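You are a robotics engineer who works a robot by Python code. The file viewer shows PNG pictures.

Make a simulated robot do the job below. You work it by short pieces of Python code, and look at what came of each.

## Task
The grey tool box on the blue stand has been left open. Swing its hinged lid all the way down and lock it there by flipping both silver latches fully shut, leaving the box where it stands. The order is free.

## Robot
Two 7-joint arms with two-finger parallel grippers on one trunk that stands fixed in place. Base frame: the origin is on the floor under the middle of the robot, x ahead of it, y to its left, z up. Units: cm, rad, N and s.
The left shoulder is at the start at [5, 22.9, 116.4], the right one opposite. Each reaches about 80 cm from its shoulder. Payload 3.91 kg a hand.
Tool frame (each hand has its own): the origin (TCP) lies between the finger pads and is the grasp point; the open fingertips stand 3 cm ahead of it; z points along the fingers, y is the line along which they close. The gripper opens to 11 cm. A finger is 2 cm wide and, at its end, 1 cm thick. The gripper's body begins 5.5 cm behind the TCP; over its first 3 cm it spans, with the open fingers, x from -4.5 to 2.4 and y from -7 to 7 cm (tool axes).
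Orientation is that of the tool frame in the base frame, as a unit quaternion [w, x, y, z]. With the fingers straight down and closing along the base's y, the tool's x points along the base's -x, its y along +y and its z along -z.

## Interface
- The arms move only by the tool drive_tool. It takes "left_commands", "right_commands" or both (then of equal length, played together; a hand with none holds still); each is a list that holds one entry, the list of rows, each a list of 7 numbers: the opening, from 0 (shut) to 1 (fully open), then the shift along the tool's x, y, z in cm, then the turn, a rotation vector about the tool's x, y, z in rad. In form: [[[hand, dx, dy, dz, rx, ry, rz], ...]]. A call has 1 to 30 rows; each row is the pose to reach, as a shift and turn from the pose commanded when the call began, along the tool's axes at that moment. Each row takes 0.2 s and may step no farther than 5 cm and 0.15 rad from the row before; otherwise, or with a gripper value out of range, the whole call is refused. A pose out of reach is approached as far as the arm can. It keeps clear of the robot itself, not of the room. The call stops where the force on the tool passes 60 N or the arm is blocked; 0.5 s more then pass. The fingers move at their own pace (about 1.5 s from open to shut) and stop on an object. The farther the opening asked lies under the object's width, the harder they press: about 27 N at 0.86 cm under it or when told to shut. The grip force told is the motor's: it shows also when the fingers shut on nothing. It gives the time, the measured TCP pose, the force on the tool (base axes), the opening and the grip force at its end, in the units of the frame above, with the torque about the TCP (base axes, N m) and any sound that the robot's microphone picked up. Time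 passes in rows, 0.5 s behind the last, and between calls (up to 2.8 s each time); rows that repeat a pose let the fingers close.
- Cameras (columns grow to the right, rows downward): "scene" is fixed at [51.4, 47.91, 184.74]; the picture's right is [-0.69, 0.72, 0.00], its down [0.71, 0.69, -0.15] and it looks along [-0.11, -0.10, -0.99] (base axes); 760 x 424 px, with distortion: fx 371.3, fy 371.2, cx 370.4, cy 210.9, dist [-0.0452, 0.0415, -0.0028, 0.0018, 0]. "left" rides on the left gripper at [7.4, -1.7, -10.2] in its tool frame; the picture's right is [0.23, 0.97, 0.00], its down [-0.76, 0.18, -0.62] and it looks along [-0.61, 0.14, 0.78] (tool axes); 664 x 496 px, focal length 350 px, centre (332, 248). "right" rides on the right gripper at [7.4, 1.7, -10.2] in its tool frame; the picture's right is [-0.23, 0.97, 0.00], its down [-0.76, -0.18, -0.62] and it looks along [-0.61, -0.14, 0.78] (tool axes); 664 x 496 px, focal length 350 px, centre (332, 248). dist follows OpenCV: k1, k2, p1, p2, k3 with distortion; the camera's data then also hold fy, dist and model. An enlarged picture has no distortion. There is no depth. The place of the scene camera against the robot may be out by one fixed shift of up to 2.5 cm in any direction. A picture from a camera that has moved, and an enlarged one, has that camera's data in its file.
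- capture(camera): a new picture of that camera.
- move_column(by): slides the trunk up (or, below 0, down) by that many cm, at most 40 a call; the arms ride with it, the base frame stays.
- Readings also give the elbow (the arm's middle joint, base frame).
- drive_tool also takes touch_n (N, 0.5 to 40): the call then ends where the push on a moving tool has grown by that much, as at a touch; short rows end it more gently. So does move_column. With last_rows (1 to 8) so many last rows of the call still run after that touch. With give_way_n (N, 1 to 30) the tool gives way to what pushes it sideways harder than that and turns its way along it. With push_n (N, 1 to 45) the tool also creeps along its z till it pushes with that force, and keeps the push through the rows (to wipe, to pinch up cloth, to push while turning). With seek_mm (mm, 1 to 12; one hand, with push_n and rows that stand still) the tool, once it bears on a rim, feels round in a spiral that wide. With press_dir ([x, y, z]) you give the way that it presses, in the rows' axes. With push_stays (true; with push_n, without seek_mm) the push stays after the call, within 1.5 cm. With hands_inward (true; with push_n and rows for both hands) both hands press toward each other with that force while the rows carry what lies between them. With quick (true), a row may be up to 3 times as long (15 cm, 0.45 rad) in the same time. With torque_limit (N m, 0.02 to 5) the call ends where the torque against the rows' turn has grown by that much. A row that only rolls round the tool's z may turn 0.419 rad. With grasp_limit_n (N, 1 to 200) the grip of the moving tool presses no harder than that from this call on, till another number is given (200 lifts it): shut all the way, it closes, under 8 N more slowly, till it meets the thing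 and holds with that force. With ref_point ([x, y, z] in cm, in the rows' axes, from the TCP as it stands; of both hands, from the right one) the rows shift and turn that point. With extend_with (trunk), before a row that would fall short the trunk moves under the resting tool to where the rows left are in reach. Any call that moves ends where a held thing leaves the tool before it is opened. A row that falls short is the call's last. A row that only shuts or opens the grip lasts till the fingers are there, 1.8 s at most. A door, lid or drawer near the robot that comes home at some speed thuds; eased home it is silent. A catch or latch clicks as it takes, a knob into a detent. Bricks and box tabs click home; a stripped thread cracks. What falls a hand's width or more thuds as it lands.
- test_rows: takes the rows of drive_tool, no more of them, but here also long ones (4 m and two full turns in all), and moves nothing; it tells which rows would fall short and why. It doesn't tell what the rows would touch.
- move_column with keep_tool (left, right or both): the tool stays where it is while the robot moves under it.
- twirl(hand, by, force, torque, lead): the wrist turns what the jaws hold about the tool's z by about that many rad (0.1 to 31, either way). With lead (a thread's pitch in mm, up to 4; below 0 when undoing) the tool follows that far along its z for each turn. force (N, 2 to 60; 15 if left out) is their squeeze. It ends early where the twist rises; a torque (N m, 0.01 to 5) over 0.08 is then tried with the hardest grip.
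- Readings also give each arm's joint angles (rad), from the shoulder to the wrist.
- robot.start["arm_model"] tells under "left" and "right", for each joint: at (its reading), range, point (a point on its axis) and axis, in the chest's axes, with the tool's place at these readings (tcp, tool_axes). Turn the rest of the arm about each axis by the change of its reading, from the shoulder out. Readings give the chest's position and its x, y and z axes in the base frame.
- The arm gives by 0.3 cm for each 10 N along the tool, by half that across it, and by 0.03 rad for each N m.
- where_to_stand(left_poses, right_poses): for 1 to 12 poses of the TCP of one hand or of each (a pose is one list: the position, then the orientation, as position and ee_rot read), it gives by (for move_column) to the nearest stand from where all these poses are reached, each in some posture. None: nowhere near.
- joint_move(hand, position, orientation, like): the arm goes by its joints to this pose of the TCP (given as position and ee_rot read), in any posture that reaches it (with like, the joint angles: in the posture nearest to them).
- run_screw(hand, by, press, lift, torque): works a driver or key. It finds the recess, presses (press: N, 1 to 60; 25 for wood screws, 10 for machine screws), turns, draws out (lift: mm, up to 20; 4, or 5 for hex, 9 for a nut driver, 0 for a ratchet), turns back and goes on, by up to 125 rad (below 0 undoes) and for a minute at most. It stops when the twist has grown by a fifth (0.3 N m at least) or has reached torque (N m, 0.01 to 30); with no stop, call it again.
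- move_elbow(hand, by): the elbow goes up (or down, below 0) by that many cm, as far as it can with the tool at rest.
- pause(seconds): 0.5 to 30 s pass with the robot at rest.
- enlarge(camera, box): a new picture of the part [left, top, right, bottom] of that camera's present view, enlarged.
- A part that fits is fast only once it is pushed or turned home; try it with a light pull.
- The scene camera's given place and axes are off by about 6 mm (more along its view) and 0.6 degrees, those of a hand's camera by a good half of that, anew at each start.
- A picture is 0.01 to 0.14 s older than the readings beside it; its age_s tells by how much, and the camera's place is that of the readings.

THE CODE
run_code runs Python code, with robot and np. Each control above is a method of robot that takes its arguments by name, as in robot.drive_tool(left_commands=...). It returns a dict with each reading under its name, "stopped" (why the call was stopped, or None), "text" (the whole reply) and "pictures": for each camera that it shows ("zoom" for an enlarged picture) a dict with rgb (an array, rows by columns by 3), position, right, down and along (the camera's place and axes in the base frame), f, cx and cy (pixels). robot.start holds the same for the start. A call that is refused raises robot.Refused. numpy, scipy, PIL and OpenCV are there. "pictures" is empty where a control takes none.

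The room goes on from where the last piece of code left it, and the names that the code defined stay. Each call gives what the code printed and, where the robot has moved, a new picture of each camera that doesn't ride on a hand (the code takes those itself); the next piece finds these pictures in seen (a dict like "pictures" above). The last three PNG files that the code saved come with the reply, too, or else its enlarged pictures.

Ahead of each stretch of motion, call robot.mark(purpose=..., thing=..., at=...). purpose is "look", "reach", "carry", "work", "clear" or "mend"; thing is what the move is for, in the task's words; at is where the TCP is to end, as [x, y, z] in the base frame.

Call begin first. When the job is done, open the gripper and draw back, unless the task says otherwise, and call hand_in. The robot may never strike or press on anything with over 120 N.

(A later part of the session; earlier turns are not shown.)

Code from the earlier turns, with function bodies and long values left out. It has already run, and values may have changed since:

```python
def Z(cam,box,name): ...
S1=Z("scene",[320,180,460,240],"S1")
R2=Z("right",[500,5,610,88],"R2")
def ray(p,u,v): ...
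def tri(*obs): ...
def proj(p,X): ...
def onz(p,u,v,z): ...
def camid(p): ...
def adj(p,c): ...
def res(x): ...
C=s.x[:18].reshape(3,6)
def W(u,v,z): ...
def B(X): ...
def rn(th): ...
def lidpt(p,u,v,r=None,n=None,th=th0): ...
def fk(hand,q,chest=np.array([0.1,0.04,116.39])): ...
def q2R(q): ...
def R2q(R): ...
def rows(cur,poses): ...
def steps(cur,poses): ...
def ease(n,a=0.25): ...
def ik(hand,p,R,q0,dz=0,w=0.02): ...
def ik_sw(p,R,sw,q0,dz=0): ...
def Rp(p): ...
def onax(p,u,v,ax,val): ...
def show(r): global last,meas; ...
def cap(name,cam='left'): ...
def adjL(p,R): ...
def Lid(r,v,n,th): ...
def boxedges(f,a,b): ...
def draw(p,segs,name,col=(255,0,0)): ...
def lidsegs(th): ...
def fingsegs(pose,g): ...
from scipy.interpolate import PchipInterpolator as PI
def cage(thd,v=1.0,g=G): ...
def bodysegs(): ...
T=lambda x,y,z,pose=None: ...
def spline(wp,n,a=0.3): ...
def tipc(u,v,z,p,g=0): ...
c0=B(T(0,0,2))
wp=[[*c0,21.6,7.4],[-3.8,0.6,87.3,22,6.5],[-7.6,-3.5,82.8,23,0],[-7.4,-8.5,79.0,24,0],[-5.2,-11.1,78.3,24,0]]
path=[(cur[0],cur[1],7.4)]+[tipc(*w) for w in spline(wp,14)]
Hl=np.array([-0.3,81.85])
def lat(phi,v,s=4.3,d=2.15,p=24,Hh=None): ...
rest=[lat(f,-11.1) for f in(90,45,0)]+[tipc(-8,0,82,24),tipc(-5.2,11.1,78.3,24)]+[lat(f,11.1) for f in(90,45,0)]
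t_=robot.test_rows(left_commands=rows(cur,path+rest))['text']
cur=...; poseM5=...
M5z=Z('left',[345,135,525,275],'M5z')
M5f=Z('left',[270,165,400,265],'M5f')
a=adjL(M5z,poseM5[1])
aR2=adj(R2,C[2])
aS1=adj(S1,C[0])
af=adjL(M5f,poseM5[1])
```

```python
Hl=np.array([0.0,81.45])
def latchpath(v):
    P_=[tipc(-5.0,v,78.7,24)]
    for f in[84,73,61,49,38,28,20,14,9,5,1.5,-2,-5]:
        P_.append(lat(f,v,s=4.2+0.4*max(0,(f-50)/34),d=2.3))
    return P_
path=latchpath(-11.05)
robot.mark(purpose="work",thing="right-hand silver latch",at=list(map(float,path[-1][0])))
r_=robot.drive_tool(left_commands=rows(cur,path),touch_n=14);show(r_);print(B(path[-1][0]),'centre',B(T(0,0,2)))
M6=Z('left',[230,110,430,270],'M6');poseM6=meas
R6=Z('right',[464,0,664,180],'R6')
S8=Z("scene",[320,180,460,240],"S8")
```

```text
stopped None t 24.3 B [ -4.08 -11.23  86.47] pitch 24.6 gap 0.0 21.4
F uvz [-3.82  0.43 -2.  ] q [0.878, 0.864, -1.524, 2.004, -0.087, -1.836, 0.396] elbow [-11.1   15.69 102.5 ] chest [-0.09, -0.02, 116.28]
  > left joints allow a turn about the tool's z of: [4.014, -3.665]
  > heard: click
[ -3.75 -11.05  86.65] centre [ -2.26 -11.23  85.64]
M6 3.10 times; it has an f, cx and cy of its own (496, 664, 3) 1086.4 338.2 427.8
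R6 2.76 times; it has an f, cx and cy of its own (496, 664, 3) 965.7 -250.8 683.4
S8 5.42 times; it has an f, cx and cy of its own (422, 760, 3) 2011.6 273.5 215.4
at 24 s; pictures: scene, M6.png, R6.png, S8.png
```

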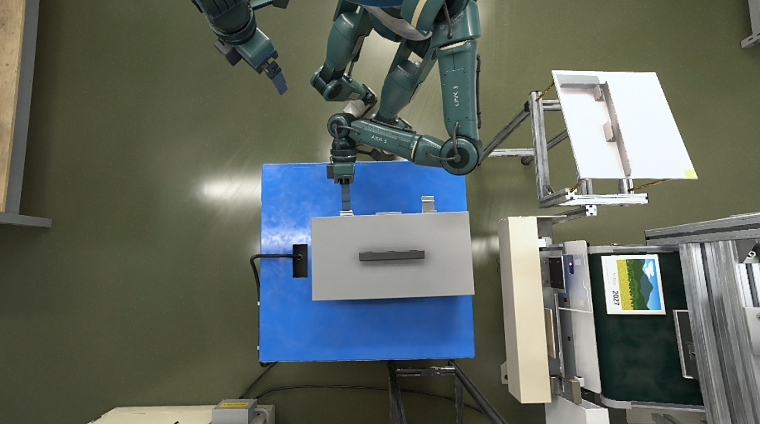

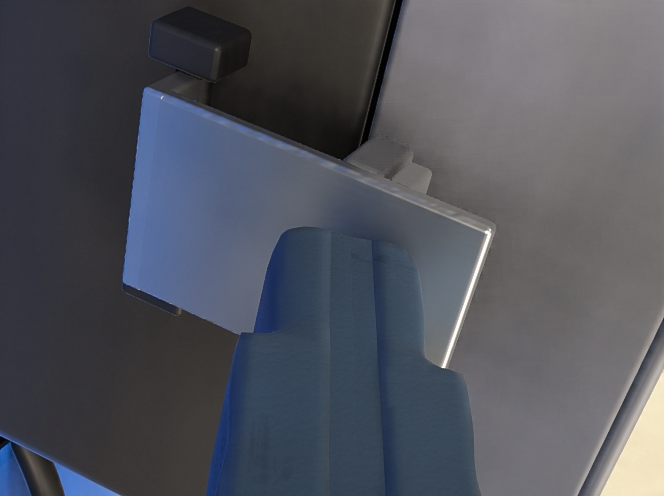

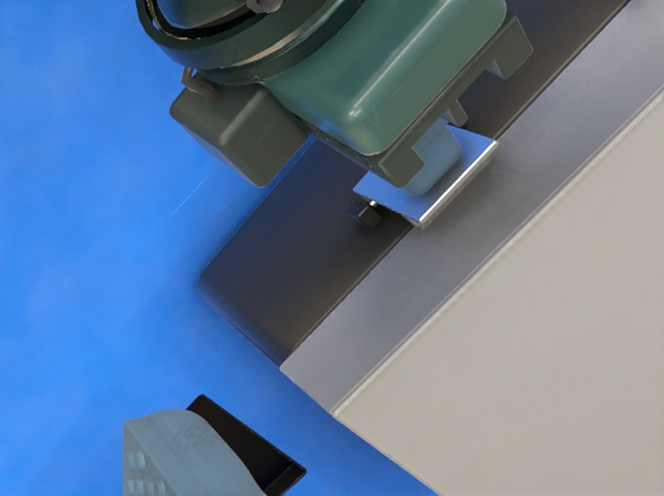

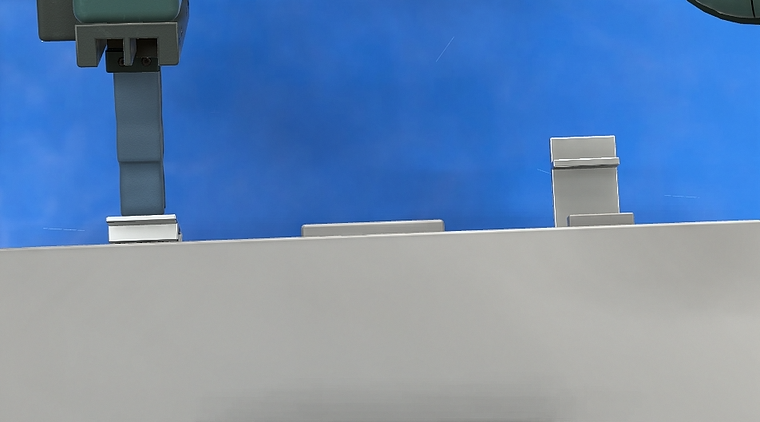

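```python
a=adjL(M6,poseM6[1]);aR=adj(R6,C[2]);aS=adj(S8,C[0])
x,e=tri((a,490,230),(aR,496,141),(aS,175,215));print('tip',B(x),e);vv=B(x)[1]
for nm,px in{'tip outer':(489,231),'heel':(144,89),'rib end hi':(432,170),'rib end lo':(414,163),'catch hi in':(413,151),'catch lo in':(378,137),'bracket out lo':(150,55),'bracket out hi':(215,81),'gap lo':(375,70),'gap hi':(384,72)}.items():
    print(nm,onax(a,*px,1,vv))
print('far heel',B(tri((a,123,283),(aR,353,189))[0]),'far tip',B(tri((aS,107,217),(aR,420,222))[0]))
for px in[(551,137),(615,136)]: print(B(onz(aS,*px,80.5)))
for px in[(557,134),(621,133)]: print(B(onz(aS,*px,80.5)))
print(B(onz(aS,0,249,89.6))-B(onz(aS,0,236,89.6)),B(onz(aS,759,221,89.6))-B(onz(aS,759,219,89.6)))
M6b=Z('left',[325,135,405,195],'M6b');R6b=Z('right',[575,30,655,95],'R6b');S8b=Z("scene",[325,200,375,228],"S8b")
```

```text
tip [-0.58 -9.77 87.05] [0.15, 0.16, 0.06]
tip outer [-0.87 -9.77 86.98]
heel [-0.92 -9.77 81.7 ]
rib end hi [ 0.22 -9.77 85.74]
rib end lo [ 0.21 -9.77 85.47]
catch hi in [ 0.59 -9.77 85.31]
catch lo in [ 0.58 -9.77 84.74]
bracket out lo [ 0.22 -9.77 81.08]
bracket out hi [ 0.24 -9.77 82.19]
gap lo [ 3.04 -9.77 83.65]
gap hi [ 3.1  -9.77 83.79]
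far heel [ -0.6  -13.06  81.67] far tip [ -0.55 -13.02  87.39]
[-5.16  9.25 80.5 ]
[-5.14 12.53 80.5 ]
[-5.31  9.56 80.5 ]
[-5.28 12.84 80.5 ]
[ 0.61 -0.    0.  ] [ 0.09 -0.01  0.  ]
M6b 8.27 times; it has an f, cx and cy of its own (496, 664, 3) 2897.1 59.2 934.1
R6b 7.63 times; it has an f, cx and cy of its own (496, 664, 3) 2674.2 -1827.5 1663.5
S8b 15.03 times; it has an f, cx and cy of its own (422, 760, 3) 5581.8 687.6 163.7
at 24 s; pictures: M6b.png, R6b.png, S8b.png
```

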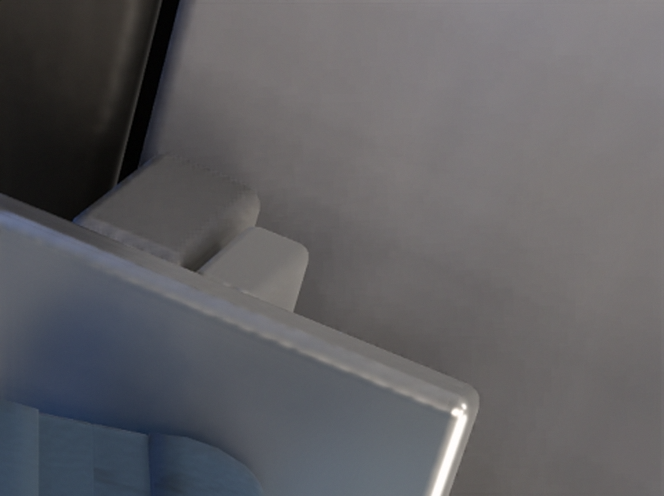

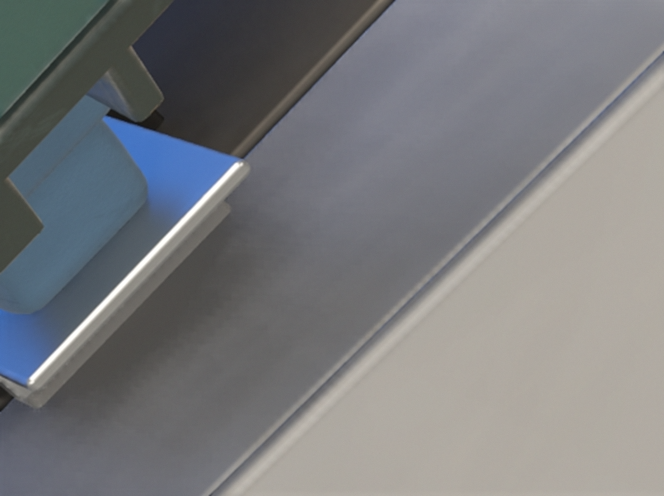

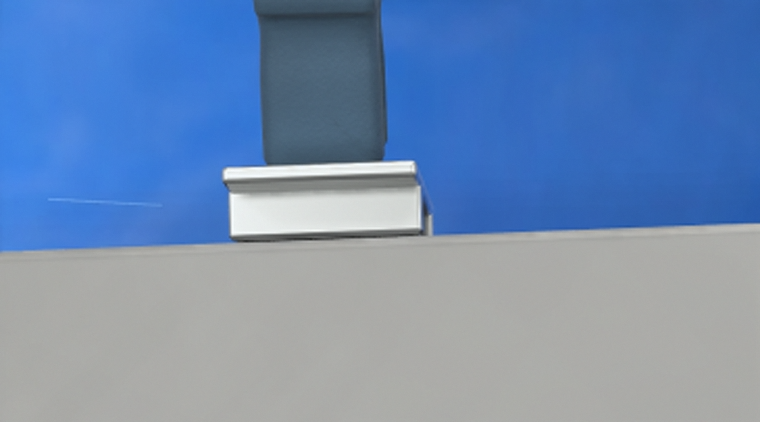

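```python
cur=path[-1][:2]
c0=B(T(0,0,2,cur))
wp=[[*c0,24,0],[-4.8,-9.8,85.0,24,0],[-7,-2,80.8,24,0],[-6.6,5.5,78.3,24,0],[-5.05,10.85,78.3,24,0]]
path=[tipc(*w) for w in spline(wp,12)]
Hl=np.array([0.0,81.5])
pB=latchpath(10.85)
t_=robot.test_rows(left_commands=rows(cur,path+pB))['text'];print(t_,steps(cur,path))
if 'every row' in t_:
    robot.mark(purpose="reach",thing="left-hand silver latch",at=list(map(float,path[-1][0])))
    r_=robot.drive_tool(left_commands=rows(cur,path));show(r_);cur=path[-1][:2];print(B(cur[0]))
    M7=cap('M7');poseM7=meas
    if r_['stopped'] is None and np.linalg.norm(meas[0]-cur[0])<0.5 and np.linalg.norm(r_['left_force'])<2.5:
        path=pB
        robot.mark(purpose="work",thing="left-hand silver latch",at=list(map(float,path[-1][0])))
        r_=robot.drive_tool(left_commands=rows(cur,path),touch_n=14);show(r_);print(B(path[-1][0]),'centre',B(T(0,0,2)))
        M8=Z('left',[230,110,430,270],'M8');poseM8=meas
        S9=Z("scene",[320,180,460,240],"S9")
```

```text
every row is in reach (np.float64(3.378275142259705), 0.0)
stopped None t 27.1 B [-6.91 10.77 79.09] pitch 24.2 gap 0.0 20.9
F uvz [-0.64 -0.49 -0.4 ] q [0.518, 1.326, -1.756, 2.138, -0.461, -1.635, 0.857] elbow [-14.49  29.97 108.13] chest [0.03, -0.08, 116.44]
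  > left joints allow a turn about the tool's z of: [4.014, -2.094]
[-6.88 10.85 79.11]
stopped None t 31.3 B [-4.06 10.75 86.48] pitch 24.8 gap 0.0 21.3
F uvz [-3.46  1.49 -2.3 ] q [0.609, 1.55, -1.646, 2.323, -0.344, -1.531, 0.716] elbow [-15.74  32.64 113.85] chest [0.01, -0.07, 116.44]
  > left joints allow a turn about the tool's z of: [3.665, -2.269]
  > heard: click
[-3.75 10.85 86.7 ] centre [-2.24 10.75 85.64]
M8 3.10 times; it has an f, cx and cy of its own (496, 664, 3) 1086.4 338.2 427.8
S9 5.42 times; it has an f, cx and cy of its own (422, 760, 3) 2011.6 273.5 215.4
at 31 s; pictures: scene, M7.png, M8.png, S9.png
```

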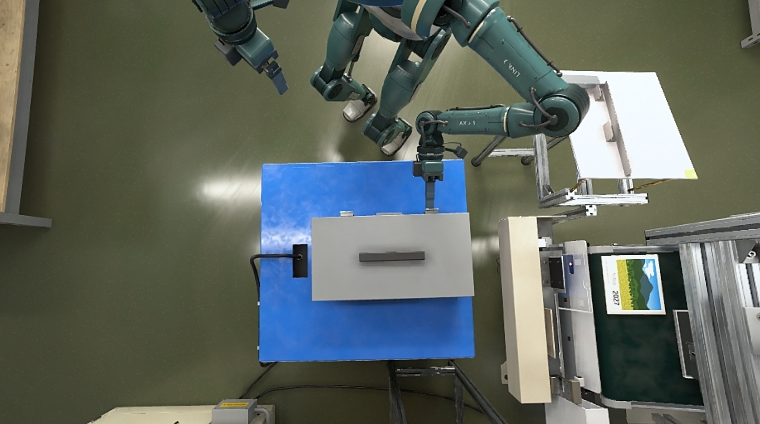

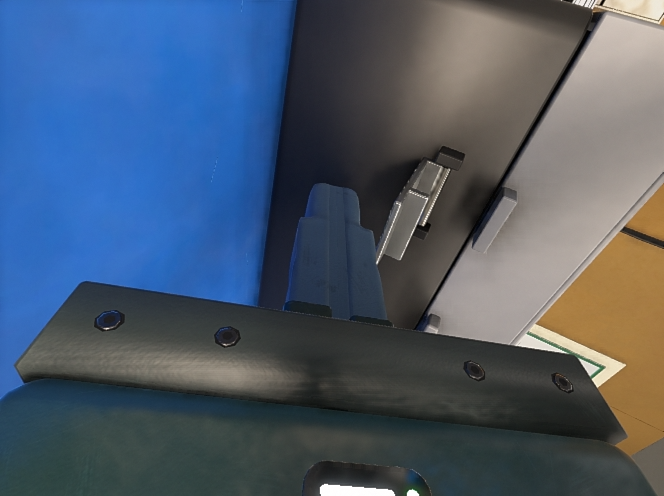

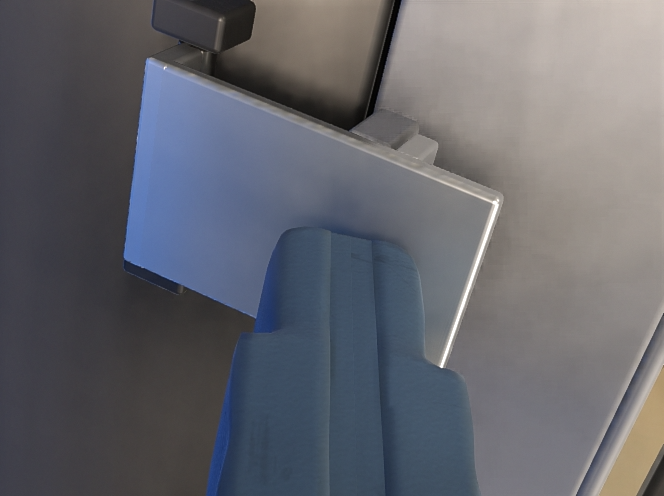

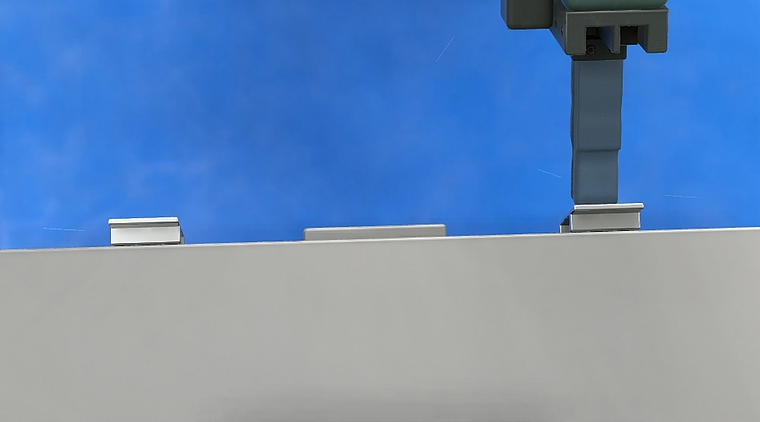

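```python
cur=path[-1][:2]
c0=B(T(0,0,2,cur))
wp=[[*c0,24,0],[-5,10.3,85.9,24,0.0],[-8,8.8,86.3,24,8],[-11,7,86.8,24,11]]
path=[tipc(*w) for w in spline(wp,9)]
t_=robot.test_rows(left_commands=rows(cur,path))['text'];print(t_)
if 'every row' in t_:
    robot.mark(purpose="clear",thing="grey tool box",at=list(map(float,path[-1][0])))
    r_=robot.drive_tool(left_commands=rows(cur,path));show(r_);cur=path[-1][:2]
    M9=cap('M9');R9=Z('right',[484,0,664,160],'R9');S10=Z("scene",[320,180,460,240],"S10")
```

```text
every row is in reach
stopped None t 33.3 B [-12.85   6.96  87.67] pitch 24.5 gap 11.0 0.1
F uvz [-0.71 -0.14  0.9 ] q [0.618, 1.318, -1.78, 2.503, -0.433, -1.951, 0.661] elbow [-13.99  28.85 108.34] chest [-0.04, -0.03, 116.27]
  > left joints allow a turn about the tool's z of: [3.84, -2.443]
R9 3.10 times; it has an f, cx and cy of its own (496, 664, 3) 1086.4 -365.2 768.8
S10 5.42 times; it has an f, cx and cy of its own (422, 760, 3) 2011.6 273.5 215.4
at 33 s; pictures: scene, M9.png, R9.png, S10.png
```

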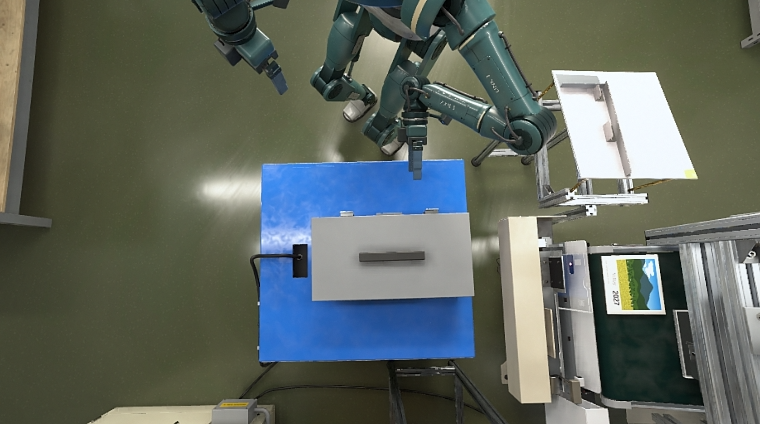

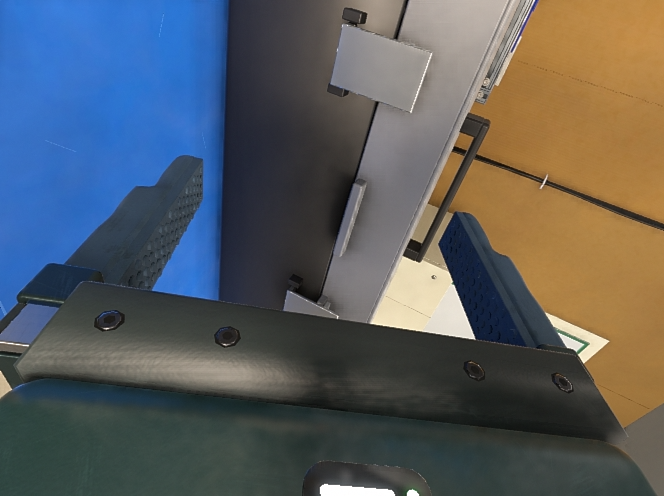

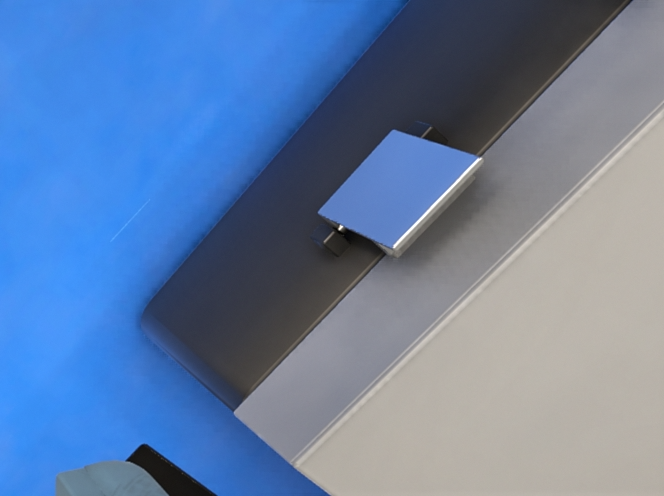

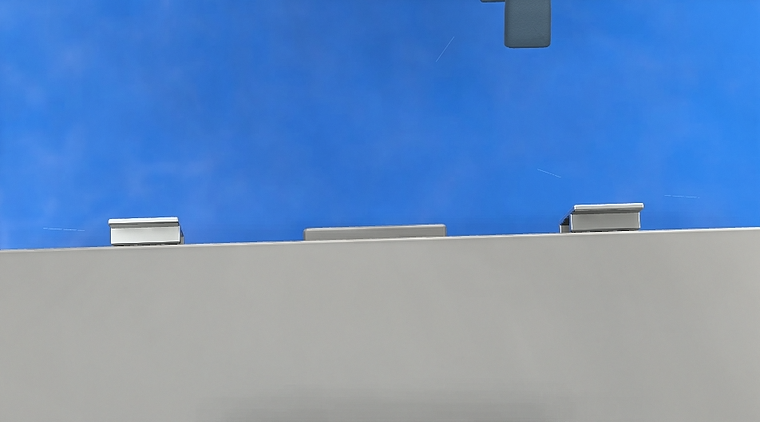

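Request:
hand_in()

```text
Handed in.
```

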